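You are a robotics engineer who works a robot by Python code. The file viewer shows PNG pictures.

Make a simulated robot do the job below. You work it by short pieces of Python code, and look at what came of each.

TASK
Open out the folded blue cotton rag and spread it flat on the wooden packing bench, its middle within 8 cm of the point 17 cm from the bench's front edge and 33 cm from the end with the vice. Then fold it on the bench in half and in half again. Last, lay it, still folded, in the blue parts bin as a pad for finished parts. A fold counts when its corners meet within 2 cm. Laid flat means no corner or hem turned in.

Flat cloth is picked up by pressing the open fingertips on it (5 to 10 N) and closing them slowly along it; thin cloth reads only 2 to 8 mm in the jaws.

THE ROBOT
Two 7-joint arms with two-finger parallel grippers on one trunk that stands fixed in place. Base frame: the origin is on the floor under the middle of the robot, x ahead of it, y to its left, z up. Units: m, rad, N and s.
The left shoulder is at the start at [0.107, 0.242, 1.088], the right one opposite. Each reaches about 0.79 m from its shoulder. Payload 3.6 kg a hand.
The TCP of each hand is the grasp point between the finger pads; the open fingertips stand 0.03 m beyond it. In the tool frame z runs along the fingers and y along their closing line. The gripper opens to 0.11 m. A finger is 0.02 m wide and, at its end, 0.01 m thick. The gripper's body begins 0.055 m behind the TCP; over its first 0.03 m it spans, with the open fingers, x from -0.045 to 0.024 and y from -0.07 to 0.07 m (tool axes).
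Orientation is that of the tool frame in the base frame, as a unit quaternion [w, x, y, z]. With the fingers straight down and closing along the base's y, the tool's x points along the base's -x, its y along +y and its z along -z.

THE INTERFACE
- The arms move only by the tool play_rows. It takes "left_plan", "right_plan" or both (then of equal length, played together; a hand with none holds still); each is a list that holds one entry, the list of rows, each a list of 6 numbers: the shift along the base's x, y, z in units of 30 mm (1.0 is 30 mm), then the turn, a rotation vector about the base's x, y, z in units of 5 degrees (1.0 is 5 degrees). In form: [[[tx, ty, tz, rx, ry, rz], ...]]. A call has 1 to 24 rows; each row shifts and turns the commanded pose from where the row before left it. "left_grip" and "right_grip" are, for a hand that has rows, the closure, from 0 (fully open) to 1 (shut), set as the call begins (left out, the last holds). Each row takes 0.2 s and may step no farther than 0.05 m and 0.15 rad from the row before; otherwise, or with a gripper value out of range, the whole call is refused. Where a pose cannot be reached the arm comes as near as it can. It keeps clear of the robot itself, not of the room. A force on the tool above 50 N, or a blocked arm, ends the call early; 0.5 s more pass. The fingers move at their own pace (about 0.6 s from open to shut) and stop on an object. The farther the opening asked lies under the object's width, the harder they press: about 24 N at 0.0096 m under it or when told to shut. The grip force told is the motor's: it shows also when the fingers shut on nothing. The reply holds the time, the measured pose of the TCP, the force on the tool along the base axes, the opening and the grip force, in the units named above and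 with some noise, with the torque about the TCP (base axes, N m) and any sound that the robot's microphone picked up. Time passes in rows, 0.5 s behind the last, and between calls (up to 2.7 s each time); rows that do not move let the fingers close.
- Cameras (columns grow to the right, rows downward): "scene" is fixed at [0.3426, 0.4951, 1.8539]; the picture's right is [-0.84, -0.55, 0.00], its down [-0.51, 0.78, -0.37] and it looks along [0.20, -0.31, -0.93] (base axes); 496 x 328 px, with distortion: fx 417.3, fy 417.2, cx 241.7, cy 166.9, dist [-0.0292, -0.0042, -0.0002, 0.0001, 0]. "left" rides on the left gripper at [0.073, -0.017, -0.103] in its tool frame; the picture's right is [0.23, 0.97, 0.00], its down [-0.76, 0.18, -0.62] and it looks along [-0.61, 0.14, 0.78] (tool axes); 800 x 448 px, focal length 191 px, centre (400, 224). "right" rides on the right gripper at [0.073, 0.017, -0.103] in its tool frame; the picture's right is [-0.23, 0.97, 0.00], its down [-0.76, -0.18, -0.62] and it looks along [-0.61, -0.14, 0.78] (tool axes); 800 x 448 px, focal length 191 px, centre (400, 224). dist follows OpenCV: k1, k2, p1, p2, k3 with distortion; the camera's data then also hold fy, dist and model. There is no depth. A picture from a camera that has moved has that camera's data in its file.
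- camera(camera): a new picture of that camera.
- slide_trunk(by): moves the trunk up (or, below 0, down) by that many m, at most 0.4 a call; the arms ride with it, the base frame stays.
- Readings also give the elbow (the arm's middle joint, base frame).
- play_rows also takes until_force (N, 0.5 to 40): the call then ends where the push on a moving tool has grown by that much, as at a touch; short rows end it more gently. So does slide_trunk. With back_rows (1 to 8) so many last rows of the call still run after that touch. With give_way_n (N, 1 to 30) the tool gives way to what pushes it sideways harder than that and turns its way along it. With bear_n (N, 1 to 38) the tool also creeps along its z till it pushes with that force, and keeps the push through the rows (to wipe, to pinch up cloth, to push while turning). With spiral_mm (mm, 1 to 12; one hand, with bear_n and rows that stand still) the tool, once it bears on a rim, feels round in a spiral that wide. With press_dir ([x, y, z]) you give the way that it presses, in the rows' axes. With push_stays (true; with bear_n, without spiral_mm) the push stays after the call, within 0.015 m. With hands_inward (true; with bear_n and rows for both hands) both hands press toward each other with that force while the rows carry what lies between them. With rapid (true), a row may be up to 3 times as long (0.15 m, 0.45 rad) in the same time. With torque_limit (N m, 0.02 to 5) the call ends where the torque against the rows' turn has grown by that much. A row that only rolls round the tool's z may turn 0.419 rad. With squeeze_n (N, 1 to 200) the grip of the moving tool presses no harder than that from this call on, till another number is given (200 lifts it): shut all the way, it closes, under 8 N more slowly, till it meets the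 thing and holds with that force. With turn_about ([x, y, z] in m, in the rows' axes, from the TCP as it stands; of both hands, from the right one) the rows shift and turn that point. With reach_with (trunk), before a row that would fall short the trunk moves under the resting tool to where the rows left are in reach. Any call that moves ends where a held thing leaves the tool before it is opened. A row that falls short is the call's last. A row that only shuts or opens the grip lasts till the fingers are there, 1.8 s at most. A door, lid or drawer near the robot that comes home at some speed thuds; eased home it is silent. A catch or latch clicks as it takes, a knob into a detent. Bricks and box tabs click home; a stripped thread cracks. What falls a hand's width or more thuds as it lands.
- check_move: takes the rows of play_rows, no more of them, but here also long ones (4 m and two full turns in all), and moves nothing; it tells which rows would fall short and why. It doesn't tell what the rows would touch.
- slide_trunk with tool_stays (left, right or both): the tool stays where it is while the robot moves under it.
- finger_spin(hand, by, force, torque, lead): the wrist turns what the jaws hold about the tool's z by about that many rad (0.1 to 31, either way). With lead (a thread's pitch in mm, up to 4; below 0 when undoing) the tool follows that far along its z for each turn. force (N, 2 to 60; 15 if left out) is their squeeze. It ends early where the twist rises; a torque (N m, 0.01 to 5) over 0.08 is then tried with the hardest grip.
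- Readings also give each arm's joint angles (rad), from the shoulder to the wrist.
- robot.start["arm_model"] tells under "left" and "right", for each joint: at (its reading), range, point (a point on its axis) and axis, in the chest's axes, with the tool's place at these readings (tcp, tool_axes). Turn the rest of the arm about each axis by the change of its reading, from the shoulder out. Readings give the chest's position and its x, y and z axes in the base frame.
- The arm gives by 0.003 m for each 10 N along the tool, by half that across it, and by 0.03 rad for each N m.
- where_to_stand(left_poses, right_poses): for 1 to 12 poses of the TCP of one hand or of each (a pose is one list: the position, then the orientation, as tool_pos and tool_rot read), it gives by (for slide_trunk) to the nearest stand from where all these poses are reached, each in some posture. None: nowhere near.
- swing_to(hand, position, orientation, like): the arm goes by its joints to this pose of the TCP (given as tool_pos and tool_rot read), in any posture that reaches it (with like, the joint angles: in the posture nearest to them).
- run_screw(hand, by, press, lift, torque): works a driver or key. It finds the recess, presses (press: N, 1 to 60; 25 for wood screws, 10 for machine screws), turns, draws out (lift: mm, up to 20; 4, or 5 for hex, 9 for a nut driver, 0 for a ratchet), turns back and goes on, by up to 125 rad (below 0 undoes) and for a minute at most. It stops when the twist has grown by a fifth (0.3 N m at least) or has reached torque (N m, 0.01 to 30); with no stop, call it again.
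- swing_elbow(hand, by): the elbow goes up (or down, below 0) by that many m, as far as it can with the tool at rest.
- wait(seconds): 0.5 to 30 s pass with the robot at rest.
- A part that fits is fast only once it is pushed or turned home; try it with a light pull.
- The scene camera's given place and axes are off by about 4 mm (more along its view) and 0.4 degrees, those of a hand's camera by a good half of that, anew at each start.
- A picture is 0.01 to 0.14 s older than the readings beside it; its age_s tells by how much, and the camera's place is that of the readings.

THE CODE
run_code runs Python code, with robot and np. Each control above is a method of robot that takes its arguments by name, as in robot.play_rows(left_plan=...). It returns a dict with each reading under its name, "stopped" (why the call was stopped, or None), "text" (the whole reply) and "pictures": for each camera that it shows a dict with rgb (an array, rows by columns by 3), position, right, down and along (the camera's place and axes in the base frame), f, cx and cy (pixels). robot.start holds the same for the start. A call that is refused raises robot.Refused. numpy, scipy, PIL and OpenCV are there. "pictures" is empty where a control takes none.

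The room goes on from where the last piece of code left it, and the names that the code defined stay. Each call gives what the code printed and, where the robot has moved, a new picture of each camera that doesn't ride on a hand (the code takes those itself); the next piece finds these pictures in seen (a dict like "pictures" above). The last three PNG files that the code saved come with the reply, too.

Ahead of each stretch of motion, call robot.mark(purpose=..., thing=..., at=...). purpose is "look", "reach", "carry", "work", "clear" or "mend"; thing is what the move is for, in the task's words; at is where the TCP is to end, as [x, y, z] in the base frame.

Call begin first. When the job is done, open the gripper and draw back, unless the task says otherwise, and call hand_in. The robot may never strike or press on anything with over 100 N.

Request:
begin()

```text
The code runs in /workdir/runs/start0.
clock: 0.0
left_tool_pos: [0.4703, 0.3237, 1.0948]
left_tool_rot: [0.001, 0.0, 1.0, 0.0]
left_ft_force: [-0.8, -0.6, 0.1]
left_torque: [-0.01, 0.0, -0.01]
left_width: 0.11
left_finger_force: 0.1
left_joint angles: [2.447, 1.045, -1.74, 1.796, 2.861, -2.375, 1.677]
left_elbow: [0.2564, 0.4972, 1.1908]
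right_tool_pos: [0.4621, -0.1098, 1.1244]
right_tool_rot: [0.0, 0.0, 1.0, 0.0]
right_ft_force: [0.3, -0.7, 1.0]
right_torque: [-0.03, 0.02, -0.03]
right_width: 0.11
right_finger_force: 0.0
right_joint angles: [2.449, 0.503, -1.648, 1.696, -1.733, 2.142, -2.665]
right_elbow: [0.3399, -0.3648, 1.2548]
trunk travel left (down, up): [-0.206, 0.557]
chest position: [0.0885, -0.0003, 1.0917]
chest axes: [[0.9695, -0.0002, -0.245], [0.0002, 1.0, -0.0001], [0.245, 0.0, 0.9695]]
at 0 s; pictures: scene
```

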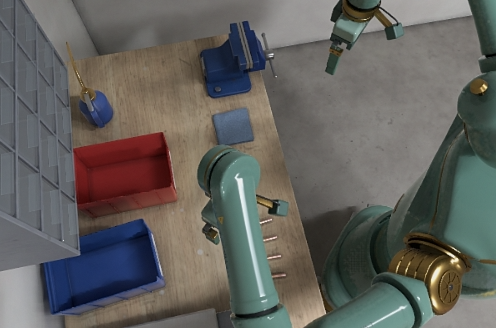

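```python
import numpy as np, cv2
from PIL import Image
print(robot.start.keys())
for k,v in robot.start.items():
    if k!='pictures': print(k, v)
P={}
for c in ['scene','left','right']:
    r=robot.camera(camera=c)
    p=r['pictures'][c]; P[c]=p
    print(c,{k:v for k,v in p.items() if k!='rgb'})
    im=Image.fromarray(p['rgb'])
    s=3 if c=='scene' else 2
    im.resize((im.width*s,im.height*s),Image.LANCZOS).save(c+'.png')
```

```text
dict_keys(['stopped', 'text', 'clock', 'left_tool_pos', 'left_tool_rot', 'left_ft_force', 'left_torque', 'left_width', 'left_finger_force', 'left_joint angles', 'left_elbow', 'right_tool_pos', 'right_tool_rot', 'right_ft_force', 'right_torque', 'right_width', 'right_finger_force', 'right_joint angles', 'right_elbow', 'trunk travel left (down, up)', 'chest position', 'chest axes', 'pictures', 'arm_model'])
stopped None
text clock: 0.0
left_tool_pos: [0.4703, 0.3237, 1.0948]
left_tool_rot: [0.001, 0.0, 1.0, 0.0]
left_ft_force: [-0.8, -0.6, 0.1]
left_torque: [-0.01, 0.0, -0.01]
left_width: 0.11
left_finger_force: 0.1
left_joint angles: [2.447, 1.045, -1.74, 1.796, 2.861, -2.375, 1.677]
left_elbow: [0.2564, 0.4972, 1.1908]
right_tool_pos: [0.4621, -0.1098, 1.1244]
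right_tool_rot: [0.0, 0.0, 1.0, 0.0]
right_ft_force: [0.3, -0.7, 1.0]
right_torque: [-0.03, 0.02, -0.03]
right_width: 0.11
right_finger_force: 0.0
right_joint angles: [2.449, 0.503, -1.648, 1.696, -1.733, 2.142, -2.665]
right_elbow: [0.3399, -0.3648, 1.2548]
trunk travel left (down, up): [-0.206, 0.557]
chest position: [0.0885, -0.0003, 1.0917]
chest axes: [[0.9695, -0.0002, -0.245], [0.0002, 1.0, -0.0001], [0.245, 0.0, 0.9695]]
clock 0.0
left_tool_pos [0.4703, 0.3237, 1.0948]
left_tool_rot [0.001, 0.0, 1.0, 0.0]
left_ft_force [-0.8, -0.6, 0.1]
left_torque [-0.01, 0.0, -0.01]
left_width 0.11
left_finger_force 0.1
left_joint angles [2.447, 1.045, -1.74, 1.796, 2.861, -2.375, 1.677]
left_elbow [0.2564, 0.4972, 1.1908]
right_tool_pos [0.4621, -0.1098, 1.1244]
right_tool_rot [0.0, 0.0, 1.0, 0.0]
right_ft_force [0.3, -0.7, 1.0]
right_torque [-0.03, 0.02, -0.03]
right_width 0.11
right_finger_force 0.0
right_joint angles [2.449, 0.503, -1.648, 1.696, -1.733, 2.142, -2.665]
right_elbow [0.3399, -0.3648, 1.2548]
trunk travel left (down, up) [-0.206, 0.557]
chest position [0.0885, -0.0003, 1.0917]
chest axes [[0.9695, -0.0002, -0.245], [0.0002, 1.0, -0.0001], [0.245, 0.0, 0.9695]]
arm_model {'left': {'at': [2.44695, 1.04475, -1.73992, 1.79682, 2.8599, -2.37487, 1.67779], 'range': [[-1.15192, 2.96706], [-0.40143, 2.56563], [-2.56563, 2.56563], [0.03491, 2.51327], [-2.86234, 2.86234], [-2.86234, 2.86234], [-3.00197, 3.00197]], 'point': [[0.0193, 0.1736, 0.0002], [0.0193, 0.2416, 0.0002], [0.0493, 0.3225, 0.0363], [0.1391, 0.497, 0.1366], [0.2066, 0.456, 0.1923], [0.3213, 0.3236, 0.2799], [0.3348, 0.3236, 0.2266]], 'axis': [[0.0, -1.0, -0.0001], [-0.7686, -0.0001, 0.6397], [-0.3212, -0.8648, -0.386], [0.6646, 0.0846, -0.7424], [-0.5855, 0.6762, -0.4471], [-0.9574, 0.0917, 0.2738], [-0.2451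, 0.0001, 0.9695]], 'slides': [False, False, False, False, False, False, False], 'tcp': [0.3679, 0.3236, 0.0957], 'tool_axes': [[-0.9695, -0.0009, -0.2451], [-0.0008, 1.0, -0.0003], [0.2451, -0.0001, -0.9695]]}, 'right': {'at': [2.44817, 0.50318, -1.64794, 1.69611, -1.73381, 2.14187, -2.66564], 'range': [[-1.15192, 2.96706], [-0.40143, 2.56563], [-2.56563, 2.56563], [0.03491, 2.51327], [-2.86234, 2.86234], [-2.86234, 2.86234], [-3.00197, 3.00197]], 'point': [[0.0193, -0.1738, 0.0001], [0.0193, -0.2418, 0.0001], [0.0716, -0.287, 0.0632], [0.2045, -0.3668, 0.2198], [0.2491, -0.2922, 0.262], [0.3066, -0.1107, 0.3079], [0.3201, -0.1107, 0.2545]], 'axis': [[0.0, -1.0, -0.0001], [0.7695, 0.0001, -0.6387], [0.5595, -0.4823, 0.674], [-0.7434, 0.0674, 0.6654], [0.2936, 0.9268, 0.2341], [-0.2622, 0.7697, -0.582], [0.2447, 0.0, -0.9696]], 'slides': [False, False, False, False, False, False, False], 'tcp': [0.3531, -0.1107, 0.1236], 'tool_axes': [[-0.9696, 0.0001, -0.2447], [0.0001, 1.0, 0.0], [0.2447, 0.0, -0.9696]]}}
scene {'position': array([0.3426, 0.4951, 1.8539]), 'right': array([-0.8384, -0.5451,  0.    ]), 'down': array([-0.5065,  0.779 , -0.3697]), 'along': array([ 0.2015, -0.3099, -0.9292]), 'f': 417.3, 'cx': 241.7, 'cy': 166.9, 'fy': 417.2, 'dist': array([-0.0292, -0.0042, -0.0002,  0.0001,  0.    ]), 'model': 'radial', 'age_s': 0.094}
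left {'position': array([0.3962, 0.3081, 1.1972]), 'right': array([-2.283e-01,  9.736e-01, -4.000e-04]), 'down': array([0.7625, 0.179 , 0.6218]), 'along': array([ 0.6054,  0.1417, -0.7832]), 'f': 191.0, 'cx': 400.0, 'cy': 224.0, 'age_s': 0.044}
right {'position': array([ 0.3885, -0.0927,  1.2275]), 'right': array([ 2.259e-01,  9.742e-01, -8.000e-04]), 'down': array([ 0.7624, -0.1763,  0.6225]), 'along': array([ 0.6064, -0.1412, -0.7826]), 'f': 191.0, 'cx': 400.0, 'cy': 224.0, 'age_s': 0.033}
at 0 s; pictures: scene.png, left.png, right.png
```

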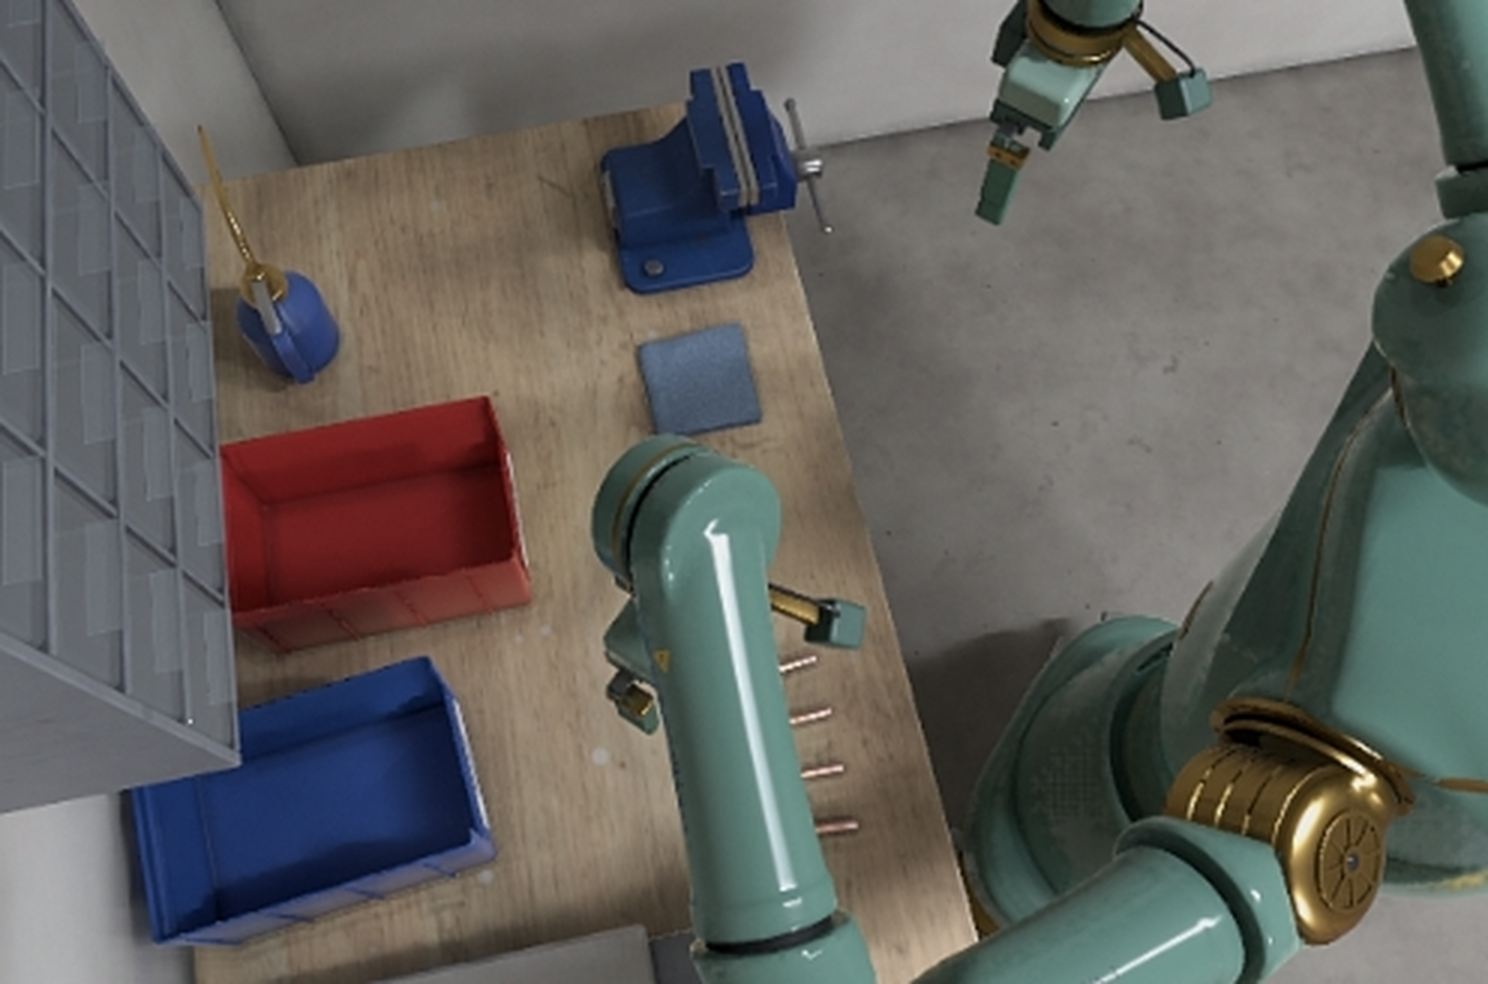

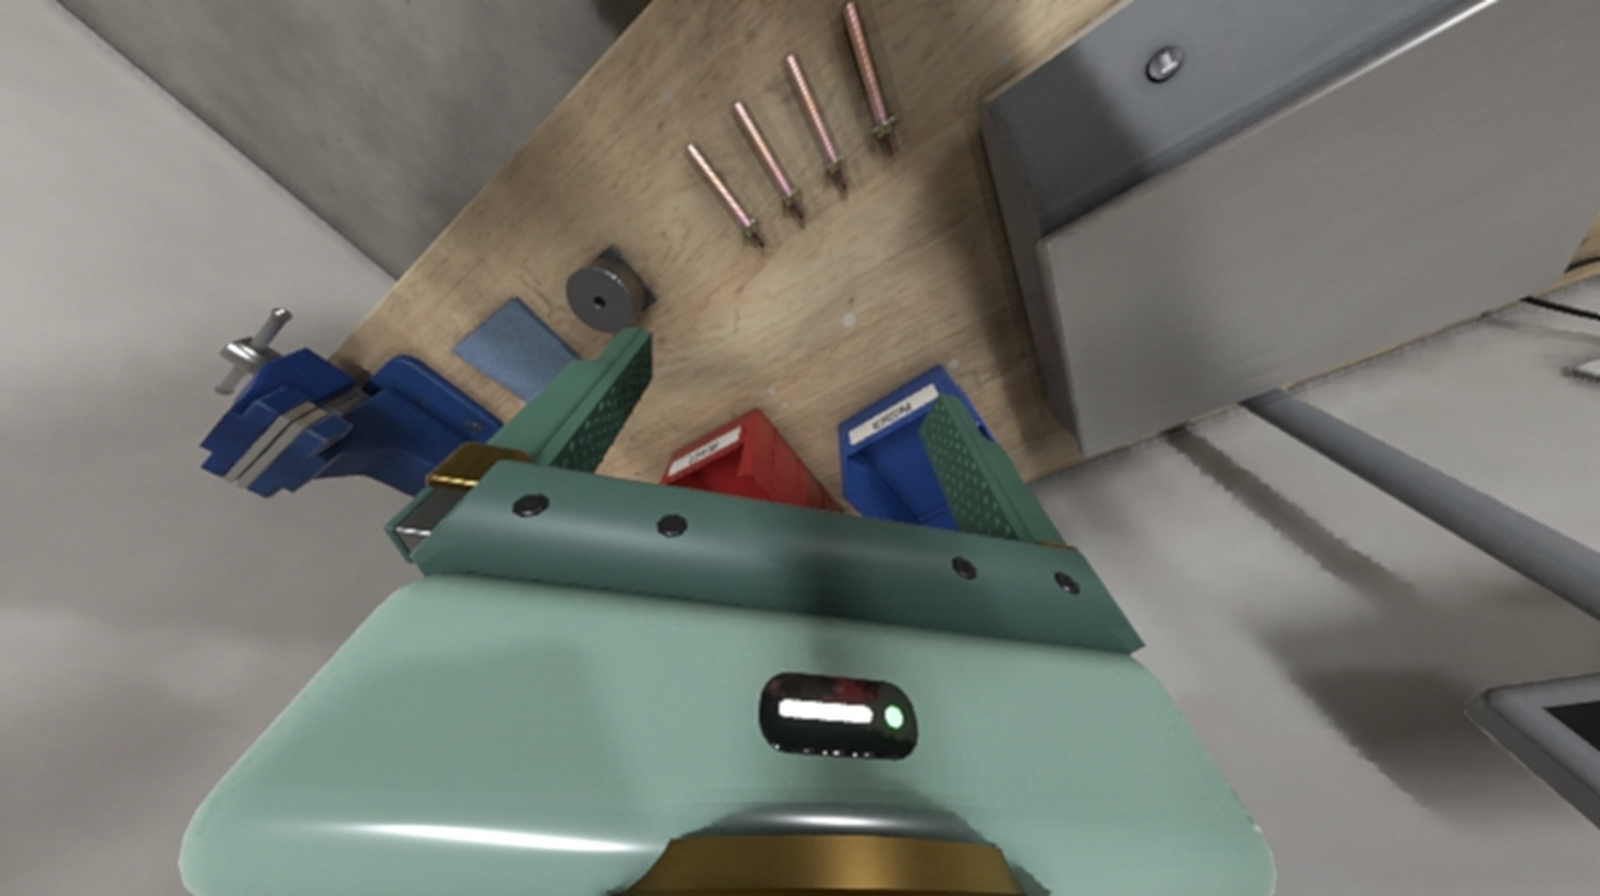

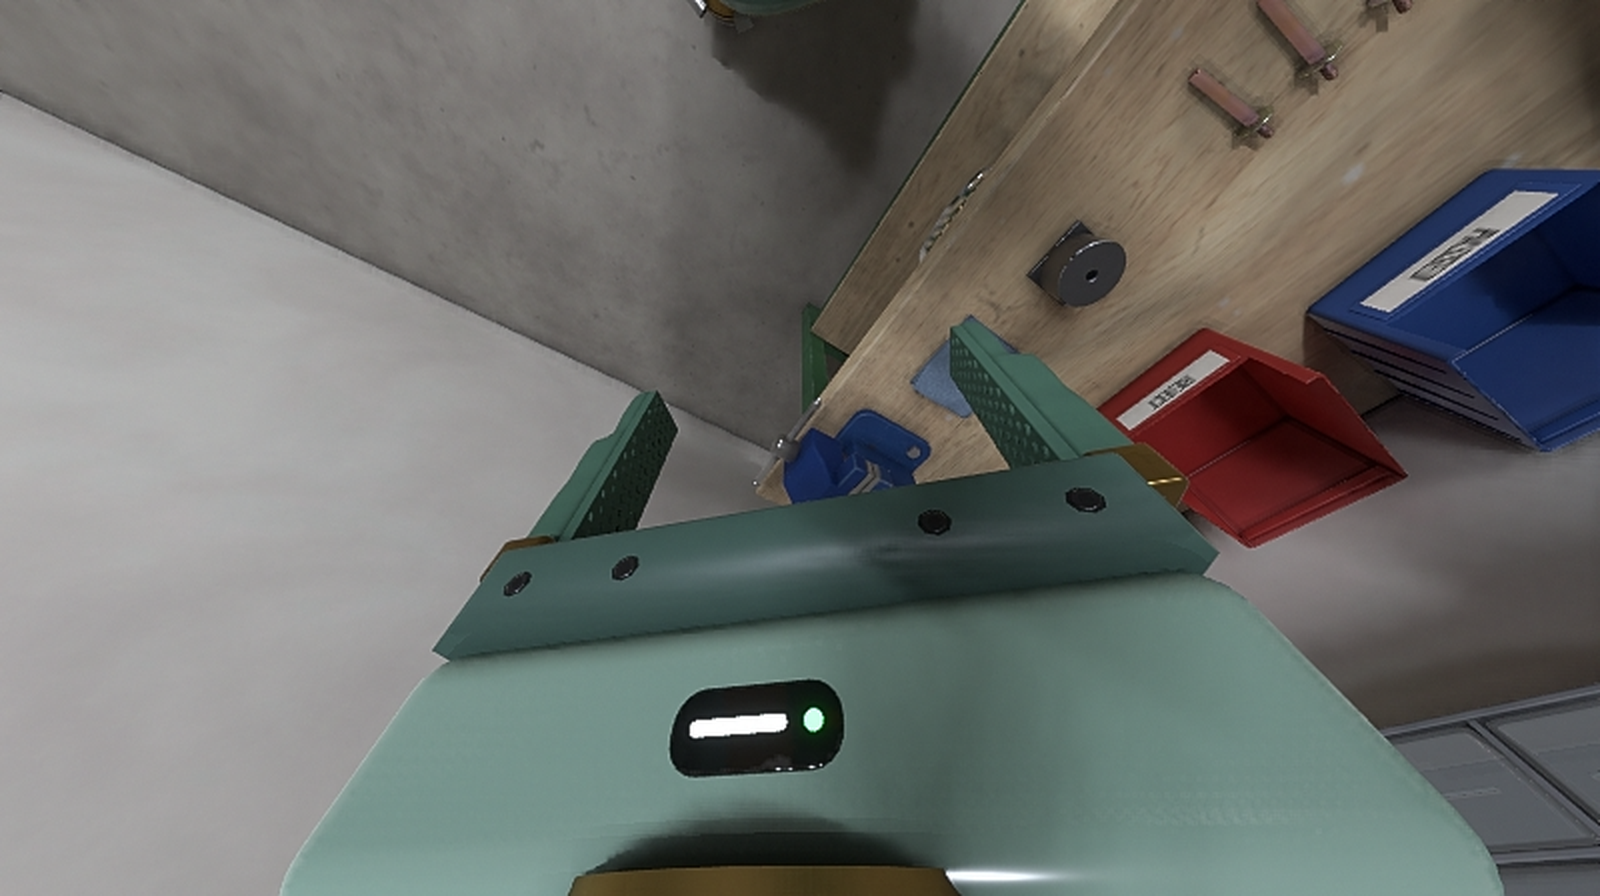

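```python
def ray(p,u,v):
    if 'dist' in p and p.get('dist') is not None:
        K=np.array([[p['f'],0,p['cx']],[0,p.get('fy',p['f']),p['cy']],[0,0,1.]])
        x,y=cv2.undistortPoints(np.array([[[u,v]]],float),K,np.array(p['dist'],float))[0,0]
    else:
        x,y=(u-p['cx'])/p['f'],(v-p['cy'])/p['f']
    d=np.array(p['along'])+x*np.array(p['right'])+y*np.array(p['down'])
    return np.array(p['position']),d/np.linalg.norm(d)
def onz(p,u,v,z):
    o,d=ray(p,u,v); return o+d*(z-o[2])/d[2]
def tri(obs):
    A=np.zeros((3,3));b=np.zeros(3);R=[]
    for p,u,v in obs:
        o,d=ray(p,u,v);M=np.eye(3)-np.outer(d,d);A+=M;b+=M@o;R.append((o,M))
    X=np.linalg.solve(A,b)
    return X,[round(float(np.linalg.norm(M@(X-o))),4) for o,M in R]
def proj(p,X):
    X=np.atleast_2d(X)-np.array(p['position'])
    z=X@np.array(p['along']);x=X@np.array(p['right'])/z;y=X@np.array(p['down'])/z
    if 'dist' in p and p.get('dist') is not None:
        k1,k2,p1,p2,k3=p['dist'];r2=x*x+y*y;f=1+k1*r2+k2*r2**2+k3*r2**3
        x,y=x*f+2*p1*x*y+p2*(r2+2*x*x),y*f+p1*(r2+2*y*y)+2*p2*x*y
    return np.stack([p['cx']+p['f']*x,p['cy']+p.get('fy',p['f'])*y],-1)
def crop(p,box,s,name):
    im=Image.fromarray(p['rgb']).crop(box); im.resize((im.width*s,im.height*s),Image.BICUBIC).save(name)
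S=lambda u,v:(P['scene'],(u+.5)/3-.5,(v+.5)/3-.5)
L=lambda u,v:(P['left'],(u+.5)/2-.5,(v+.5)/2-.5)
Rr=lambda u,v:(P['right'],(u+.5)/2-.5,(v+.5)/2-.5)
print('spot',tri([S(600,756),L(849,320),Rr(1352,175)]))
print('rag corner near',tri([S(762,421),L(515,297),Rr(970,316)]))
print('rag corner',tri([S(740,323),L(453,350),Rr(912,381)]))
print('cyl top',tri([L(599,301),Rr(1091,275)]))
print('bolt end',tri([S(816,660),L(690,146),Rr(1194,76)]))
print('vice bolt',tri([S(654,267),L(477,424),Rr(914,453)]))
crop(P['scene'],(195,90,275,160),12,'a.png')
crop(P['left'],(200,110,340,230),8,'b.png')
crop(P['right'],(430,100,580,230),8,'c.png')
```

```text
spot (array([0.52810923, 0.39305891, 0.79713651]), [0.007, 0.0035, 0.0045])
rag corner near (array([0.58114003, 0.05719981, 0.80055729]), [0.0059, 0.0033, 0.0035])
rag corner (array([ 0.64919005, -0.01274273,  0.80996095]), [0.0082, 0.0029, 0.0083])
cyl top (array([0.54603903, 0.15435946, 0.84030652]), [0.0006, 0.0006])
bolt end (array([0.42016162, 0.22322638, 0.80299618]), [0.0059, 0.0037, 0.0025])
vice bolt (array([ 0.75437484, -0.01728319,  0.81208184]), [0.0058, 0.0058, 0.0029])
at 0 s; pictures: a.png, b.png, c.png
```

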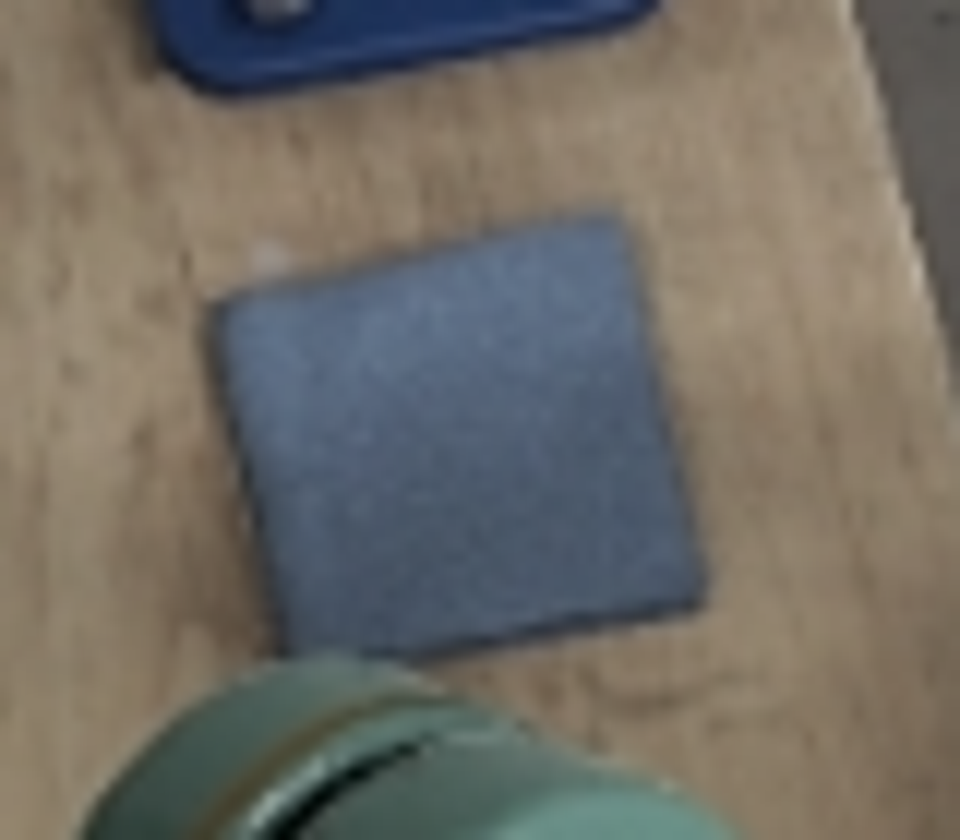

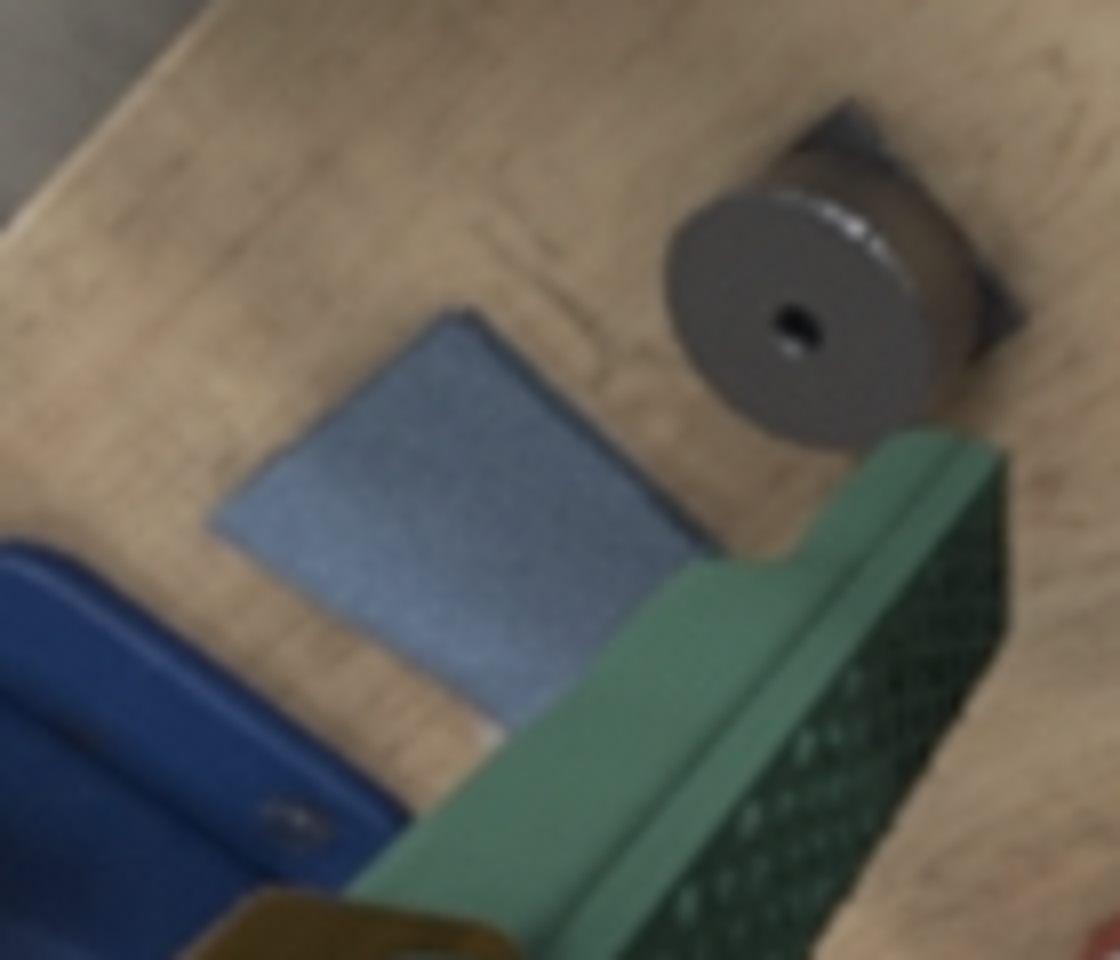

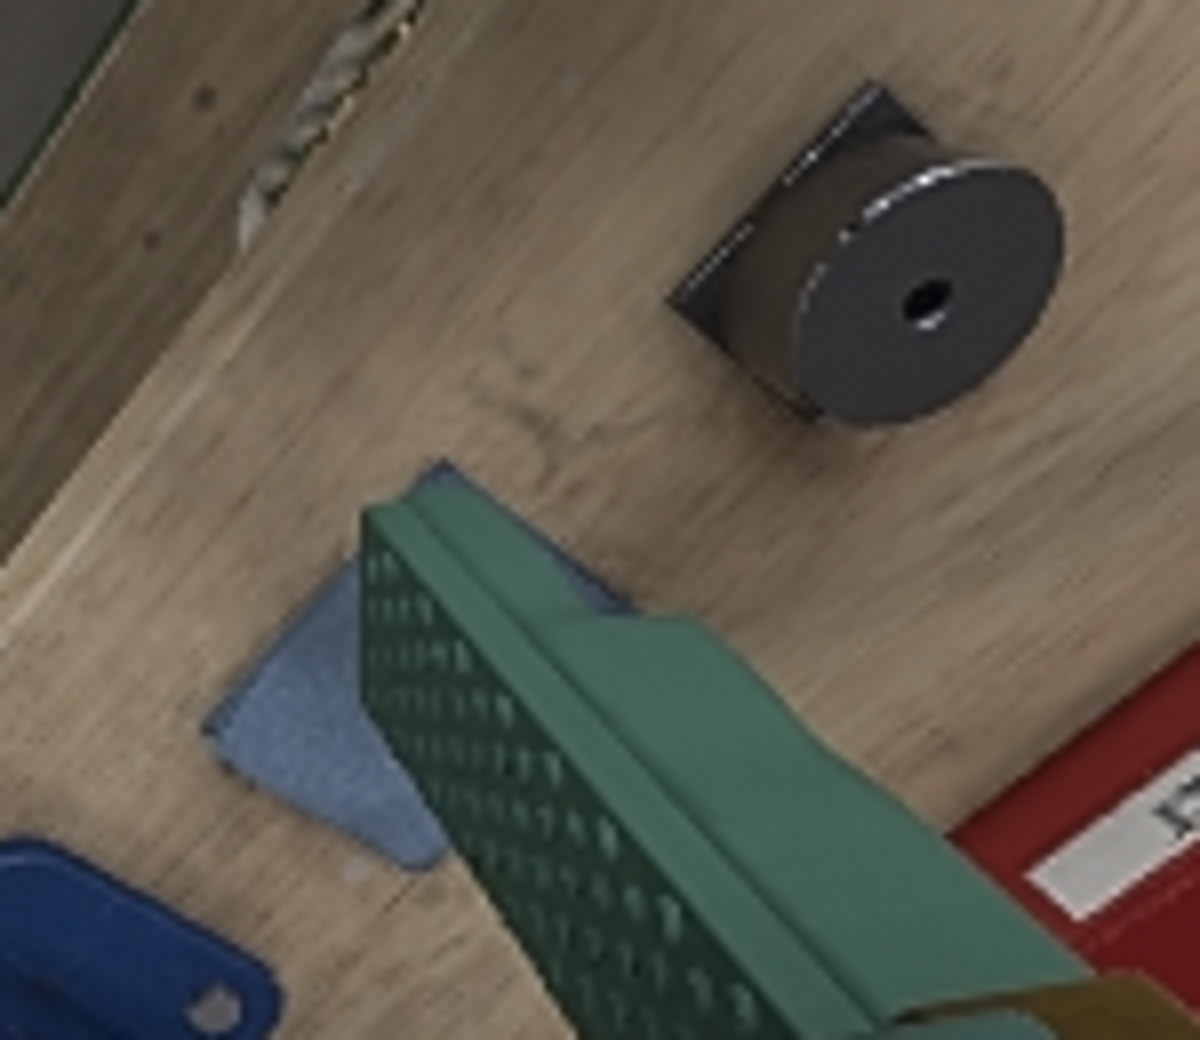

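```python
ZB=0.797
for n,o in [('front1',S(788,235)),('front2',S(870,530)),('front3',S(975,930)),('end1',S(300,165)),('end2',S(680,103)),
  ('Lf1',L(400,276)),('Lf2',L(650,2)),('Rf1',Rr(1120,2)),('Rf2',Rr(830,385)),('Rcorner',Rr(756,492))]:
    print(n,onz(*o,ZB).round(4))
```

```text
front1 [ 0.6758 -0.1302  0.797 ]
front2 [0.4482 0.095  0.797 ]
front3 [0.2024 0.3441 0.797 ]
end1 [1.1399 0.0693 0.797 ]
end2 [ 0.8564 -0.2068  0.797 ]
Lf1 [ 0.5845 -0.0531  0.797 ]
Lf2 [0.3443 0.1885 0.797 ]
Rf1 [0.3612 0.1579 0.797 ]
Rf2 [ 0.63   -0.1105  0.797 ]
Rcorner [ 0.7919 -0.2589  0.797 ]
at 0 s; pictures: none, as the robot has not moved
```

```python
EB=np.array([1,1,0])/2**.5; EA=np.array([-1,1,0])/2**.5
O=np.array([(0.535+1.058)/2,(0.535-1.058)/2,0])
def W(a,b,z=None): 
    X=O+a*EA+b*EB; X=X.copy(); X[2]=ZB if z is None else z; return X
def AB(X): X=np.array(X)-O; return np.array([X@EA,X@EB])
def top(p,name,ar=(0,0.9),br=(-0.05,0.55),z=None,res=0.0007,grid=0.05,ret=False):
    # picture: a grows to the left (as the robot sees it), b grows upward
    aa=np.arange(ar[1],ar[0],-res); bb=np.arange(br[1],br[0],-res)
    A,B=np.meshgrid(aa,bb)
    X=O[None]+A.reshape(-1,1)*EA+B.reshape(-1,1)*EB; X[:,2]=ZB if z is None else z
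    uv=proj(p,X).astype(np.float32).reshape(A.shape+(2,))
    behind=((X-p['position'])@p['along']<0.01).reshape(A.shape); uv[behind]=-10
    im=cv2.remap(np.ascontiguousarray(p['rgb']),uv[...,0],uv[...,1],cv2.INTER_CUBIC)
    raw=im.copy()
    if grid:
        ov=im.copy()
        for a in np.arange(np.ceil(ar[0]/grid)*grid,ar[1],grid):
            u=int(round((ar[1]-a)/res)); cv2.line(ov,(u,0),(u,im.shape[0]),(255,255,0),1); cv2.putText(im,'%.0f'%(a*100),(u+2,12),0,0.45,(255,255,255),1)
        for b in np.arange(np.ceil(br[0]/grid)*grid,br[1],grid):
            v=int(round((br[1]-b)/res)); cv2.line(ov,(0,v),(im.shape[1],v),(255,255,0),1); cv2.putText(im,'%.0f'%(b*100),(2,v-2),0,0.45,(255,255,255),1)
        im=cv2.addWeighted(im,0.75,ov,0.25,0)
    if name: Image.fromarray(im).save(name)
    if ret: return im,raw
for c in P: top(P[c],'t_'+c+'.png')
print(W(.33,.17))
```

```text
[0.68336292 0.09205339 0.797     ]
at 0 s; pictures: t_scene.png, t_left.png, t_right.png
```

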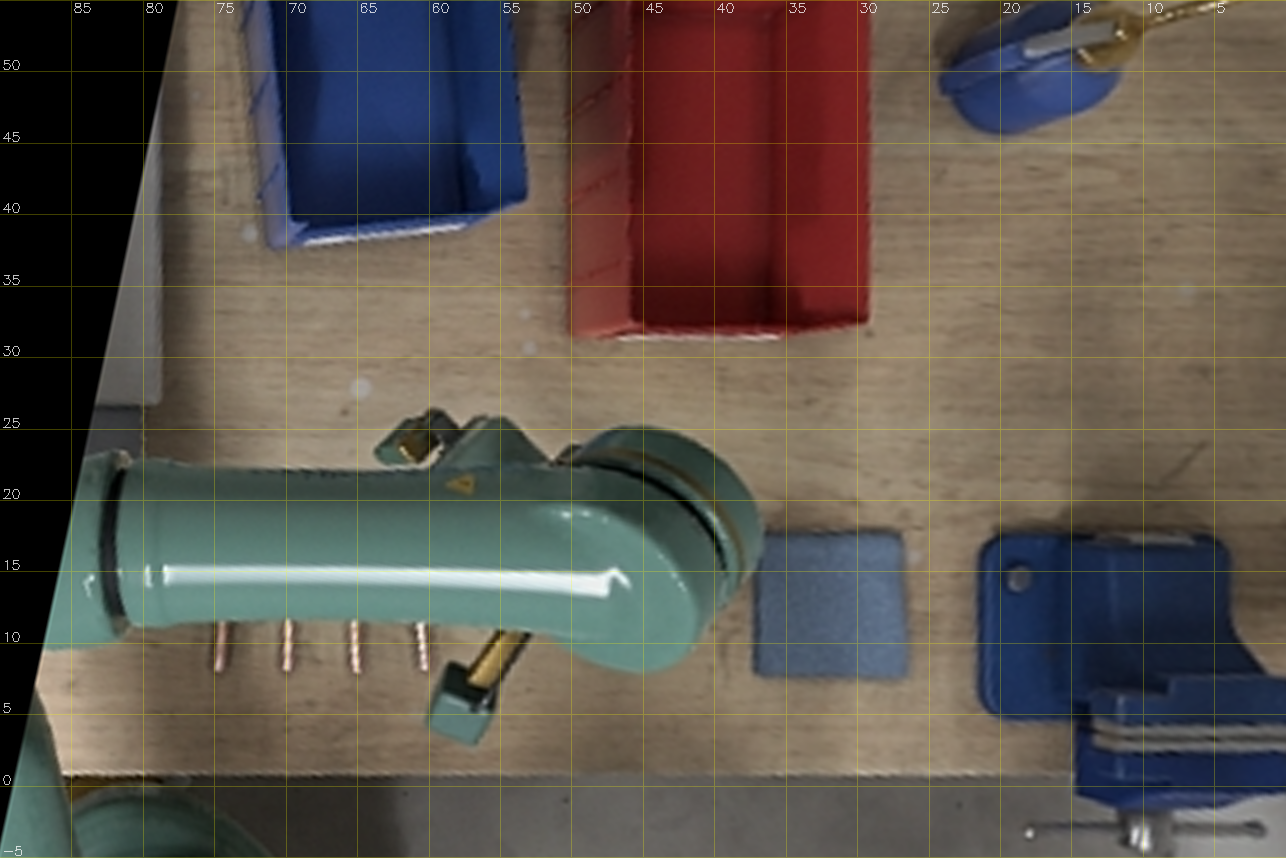

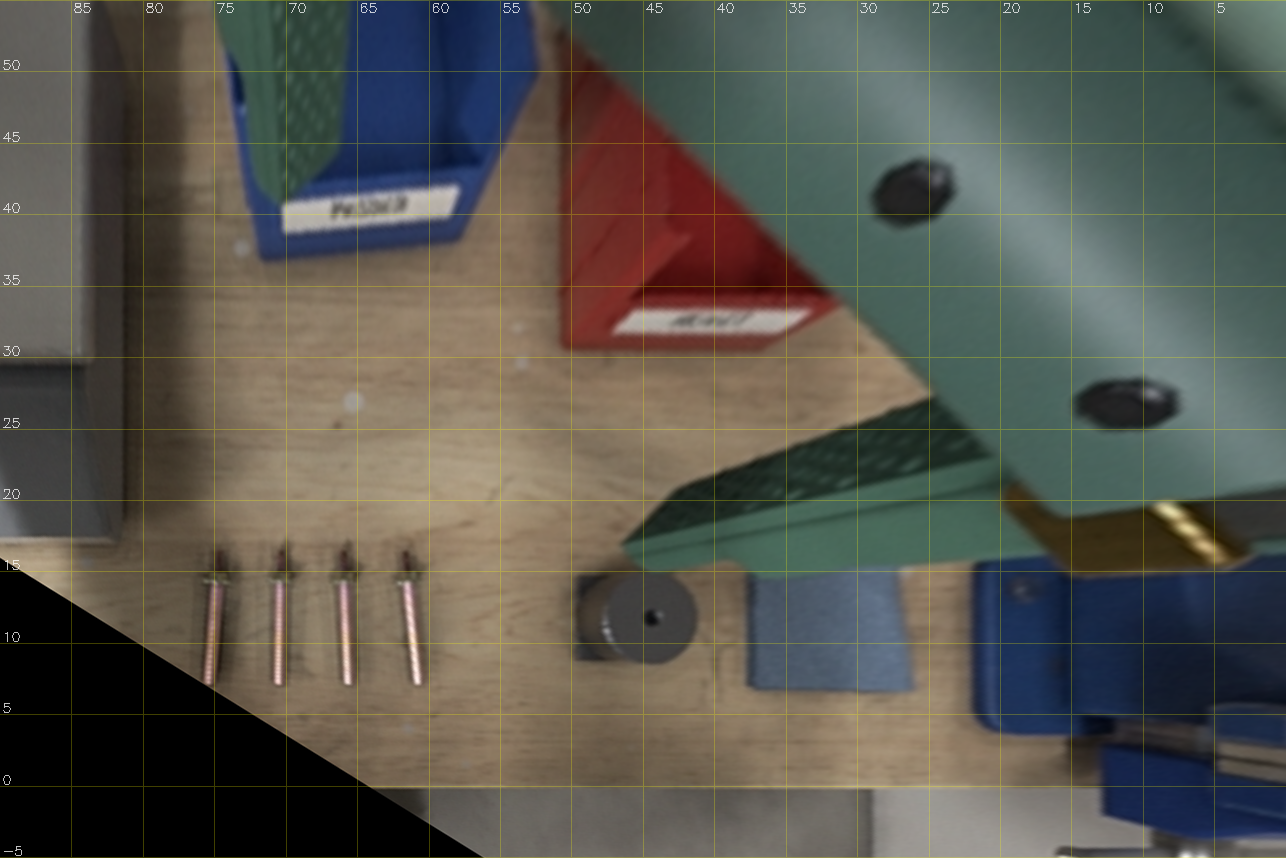

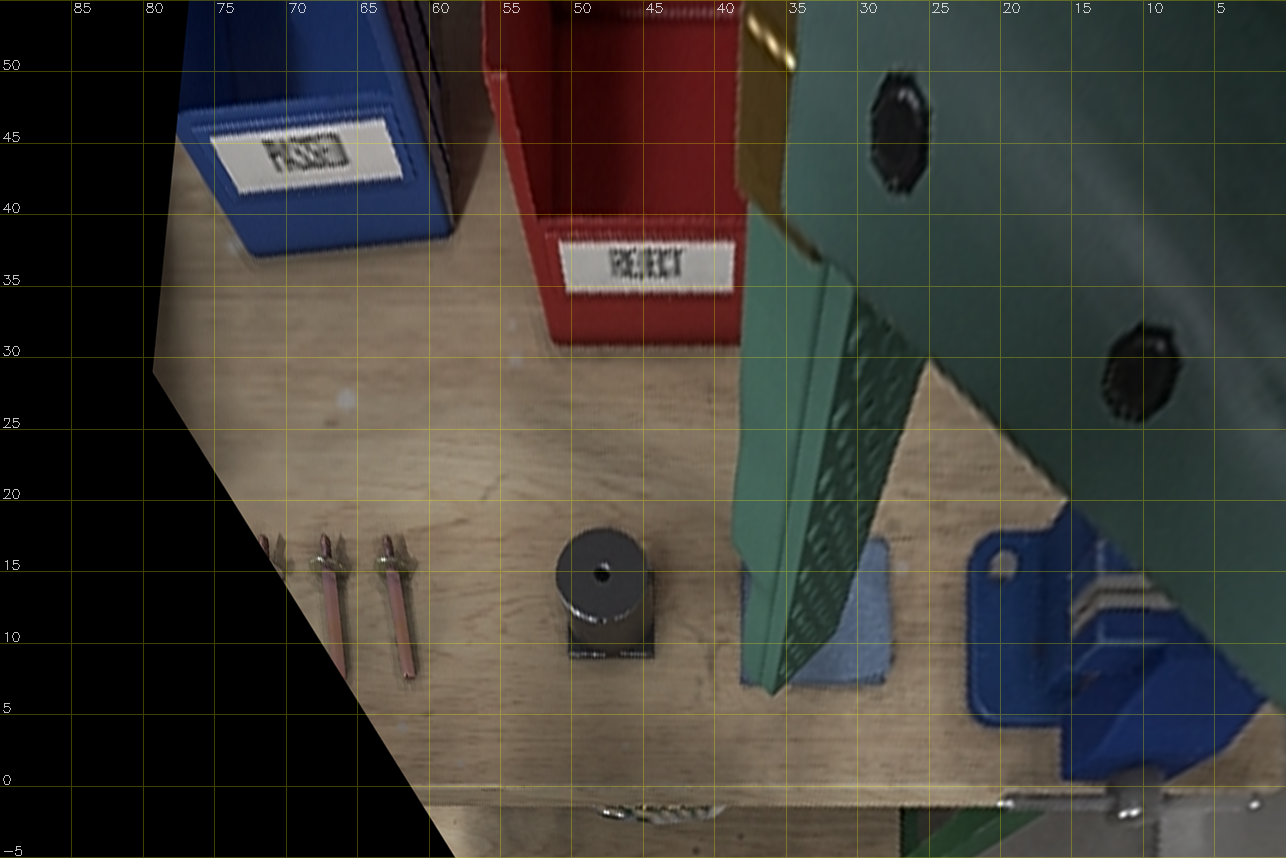

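```python
from scipy.spatial.transform import Rotation as Rot
def avg(c,n=6):
    ps=[robot.camera(camera=c)['pictures'][c] for _ in range(n)]
    p=dict(ps[-1]); p['rgb']=np.clip(np.mean([q['rgb'].astype(float) for q in ps],0)+.5,0,255).astype(np.uint8)
    for k in ['position','right','down','along']: p[k]=np.mean([q[k] for q in ps],0)
    return p
def crop(p,box,s,name,gain=1.0):
    im=Image.fromarray(np.clip(p['rgb'].astype(float)*gain,0,255).astype(np.uint8)).crop(box); im.resize((im.width*s,im.height*s),Image.LANCZOS).save(name)
for c in P: P[c]=avg(c,8)
crop(P['scene'],(205,100,265,152),16,'a.png',1.6)
crop(P['left'],(218,140,298,210),14,'b.png',1.6)
crop(P['right'],(448,150,518,215),14,'c.png',1.6)
def quat(R):
    q=Rot.from_matrix(R).as_quat(); return [q[3],q[0],q[1],q[2]]
def mat(q): return Rot.from_quat([q[1],q[2],q[3],q[0]]).as_matrix()
R0=np.diag([-1.,1,-1])
def Rz(deg): return Rot.from_euler('z',deg,degrees=True).as_matrix()
for hand in ['left','right']:
  for (a,b) in [(.325,.12),(.25,.09),(.25,.25),(.41,.25),(.41,.09),(.64,.47)]:
    out=[]
    for yaw in [-45,0,45]:
        pose=list(W(a,b,ZB+.03))+quat(Rz(yaw)@R0)
        r=robot.where_to_stand(**{hand+'_poses':[pose]})
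        out.append(r.get('by',r['text']))
    print(hand,a,b,W(a,b).round(3),out)
print(r)
```

```text
left 0.325 0.12 [0.652 0.053 0.797] [-0.2, -0.2, -0.2]
left 0.25 0.09 [ 0.683 -0.021  0.797] [-0.2, -0.2, -0.2]
left 0.25 0.25 [0.796 0.092 0.797] [None, None, None]
left 0.41 0.25 [0.683 0.205 0.797] [-0.2, -0.2, -0.2]
left 0.41 0.09 [0.57  0.092 0.797] [-0.1, -0.1, -0.1]
left 0.64 0.47 [0.676 0.523 0.797] [-0.2, -0.2, -0.2]
right 0.325 0.12 [0.652 0.053 0.797] [-0.2, -0.2, -0.2]
right 0.25 0.09 [ 0.683 -0.021  0.797] [-0.2, -0.2, -0.2]
right 0.25 0.25 [0.796 0.092 0.797] [None, None, None]
right 0.41 0.25 [0.683 0.205 0.797] [None, None, None]
right 0.41 0.09 [0.57  0.092 0.797] [-0.2, -0.2, -0.2]
right 0.64 0.47 [0.676 0.523 0.797] [None, None, None]
{'stopped': None, 'text': 'by: None', 'by': None, 'pictures': {}}
at 0 s; pictures: scene, a.png, b.png, c.png
```

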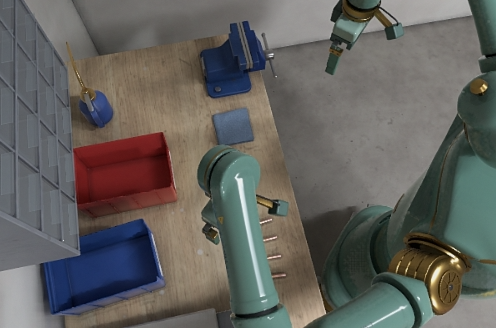

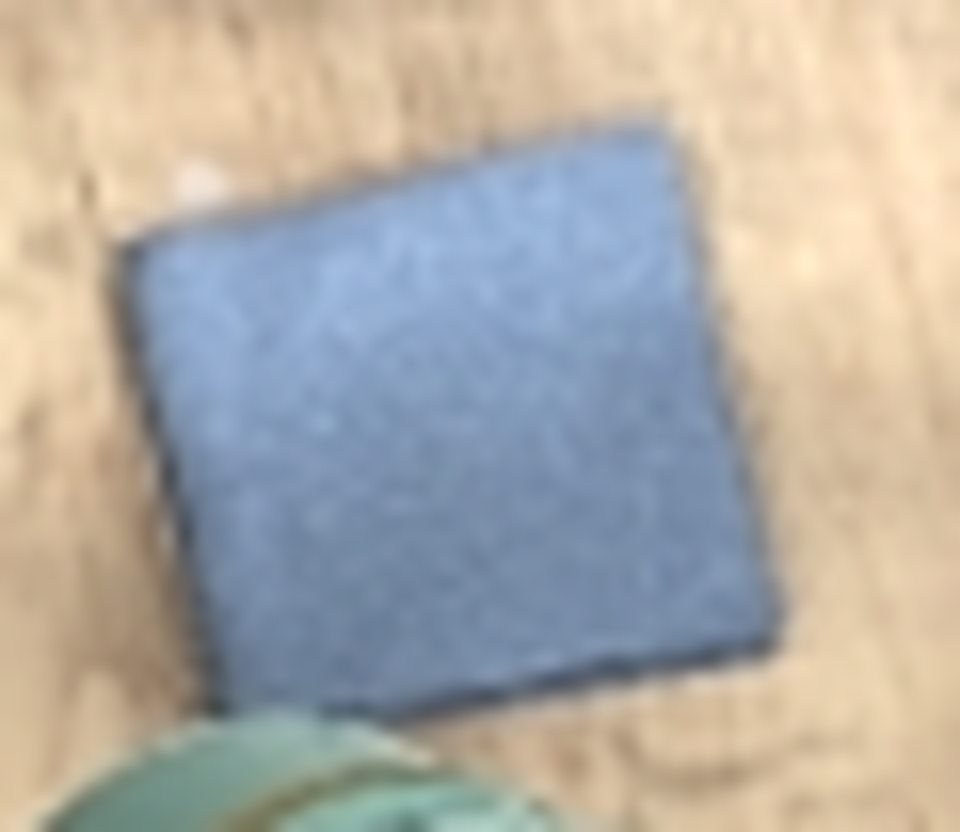

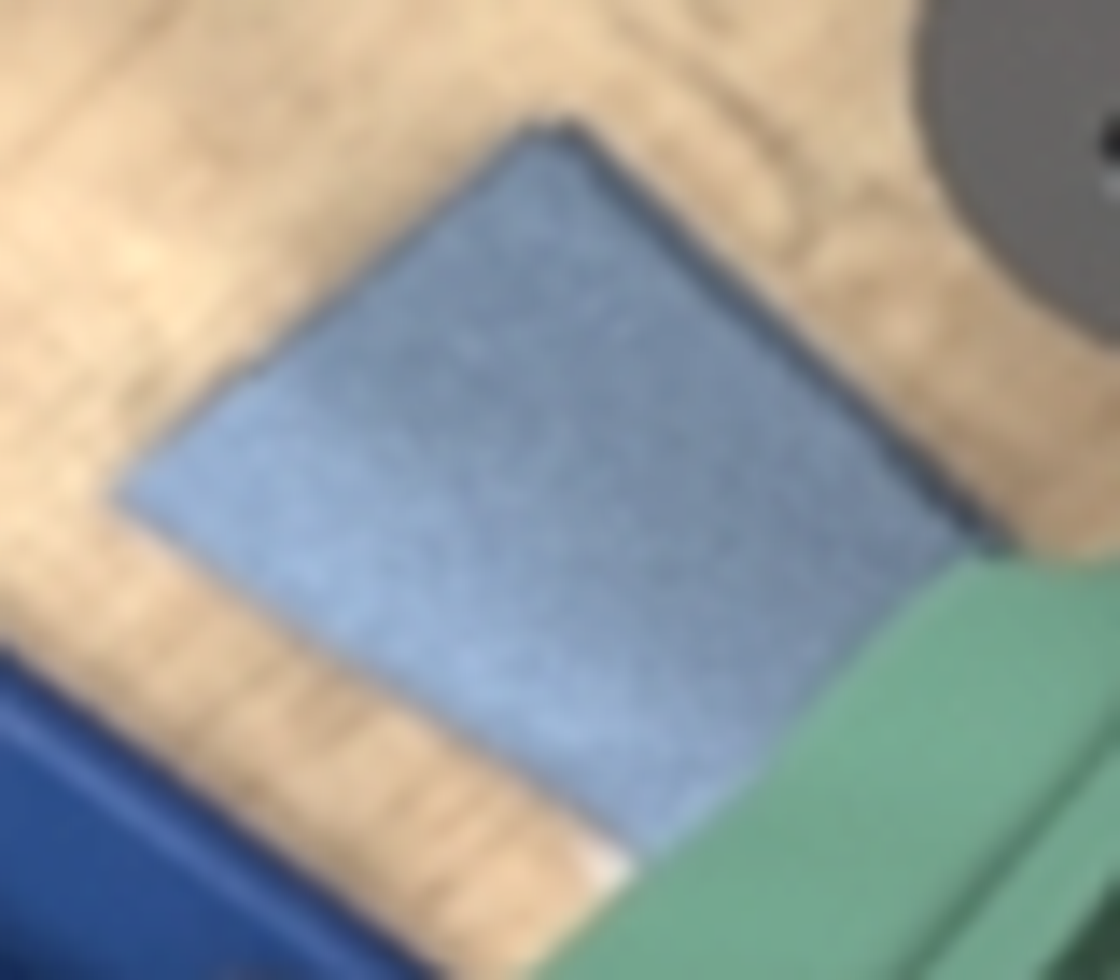

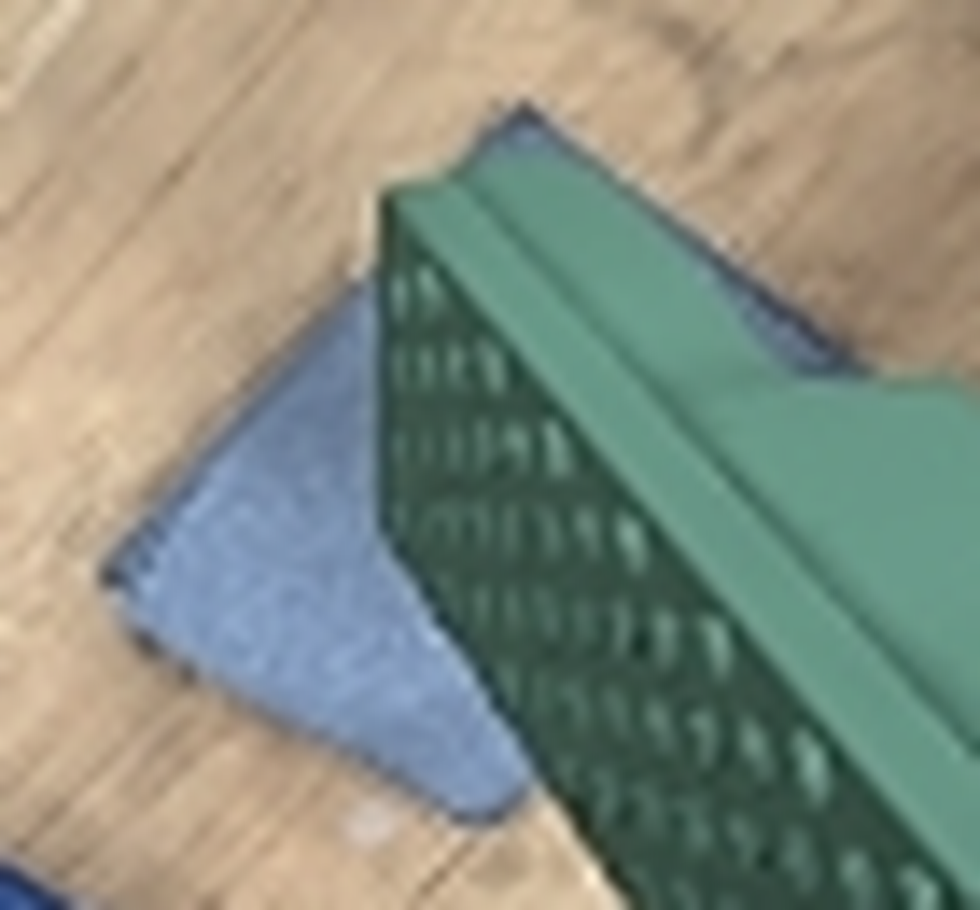

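```python
def show(n,obs):
    X,e=tri(obs); print(n,X.round(3),'ab',AB(X).round(3),'h',round(X[2]-ZB,3),e)
show('machine top corner',[S(645,926),L(1043,240)])
show('red front top L',[S(516,561),Rr(1245,345)])
show('blue front top right',[S(445,690),L(840,425),Rr(1312,308)])
show('blue front top left',[S(480,832),Rr(1490,171)])
show('blue side top right',[S(429,658),Rr(1452,362)])
show('red side top right',[S(489,397),L(667,462)])
show('vice jaw end',[S(748,205),L(322,410),Rr(868,462)])
show('vice handle',[S(828,230),L(283,312),Rr(819,402)])
crop(P['scene'],(30,120,200,325),6,'a.png',1.5)
crop(P['right'],(530,60,800,290),5,'b.png',1.3)
crop(P['left'],(310,170,520,280),6,'c.png',1.3)
```

```text
machine top corner [0.413 0.486 0.896] ab [0.8   0.258] h 0.099 [0.0052, 0.0052]
red front top L [0.661 0.31  0.861] ab [0.5   0.308] h 0.064 [0.0152, 0.0152]
blue front top right [0.663 0.423 0.8  ] ab [0.578 0.39 ] h 0.003 [0.0149, 0.0069, 0.0095]
blue front top left [0.562 0.501 0.81 ] ab [0.705 0.373] h 0.013 [0.017, 0.017]
blue side top right [0.66  0.417 0.926] ab [0.577 0.384] h 0.129 [0.0036, 0.0036]
red side top right [0.845 0.171 0.725] ab [0.272 0.34 ] h -0.072 [0.0171, 0.0171]
vice jaw end [ 0.69  -0.083  0.892] ab [0.202 0.051] h 0.095 [0.0041, 0.0031, 0.0034]
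vice handle [ 0.626 -0.127  0.844] ab [ 0.216 -0.026] h 0.047 [0.006, 0.004, 0.003]
at 0 s; pictures: a.png, b.png, c.png
```

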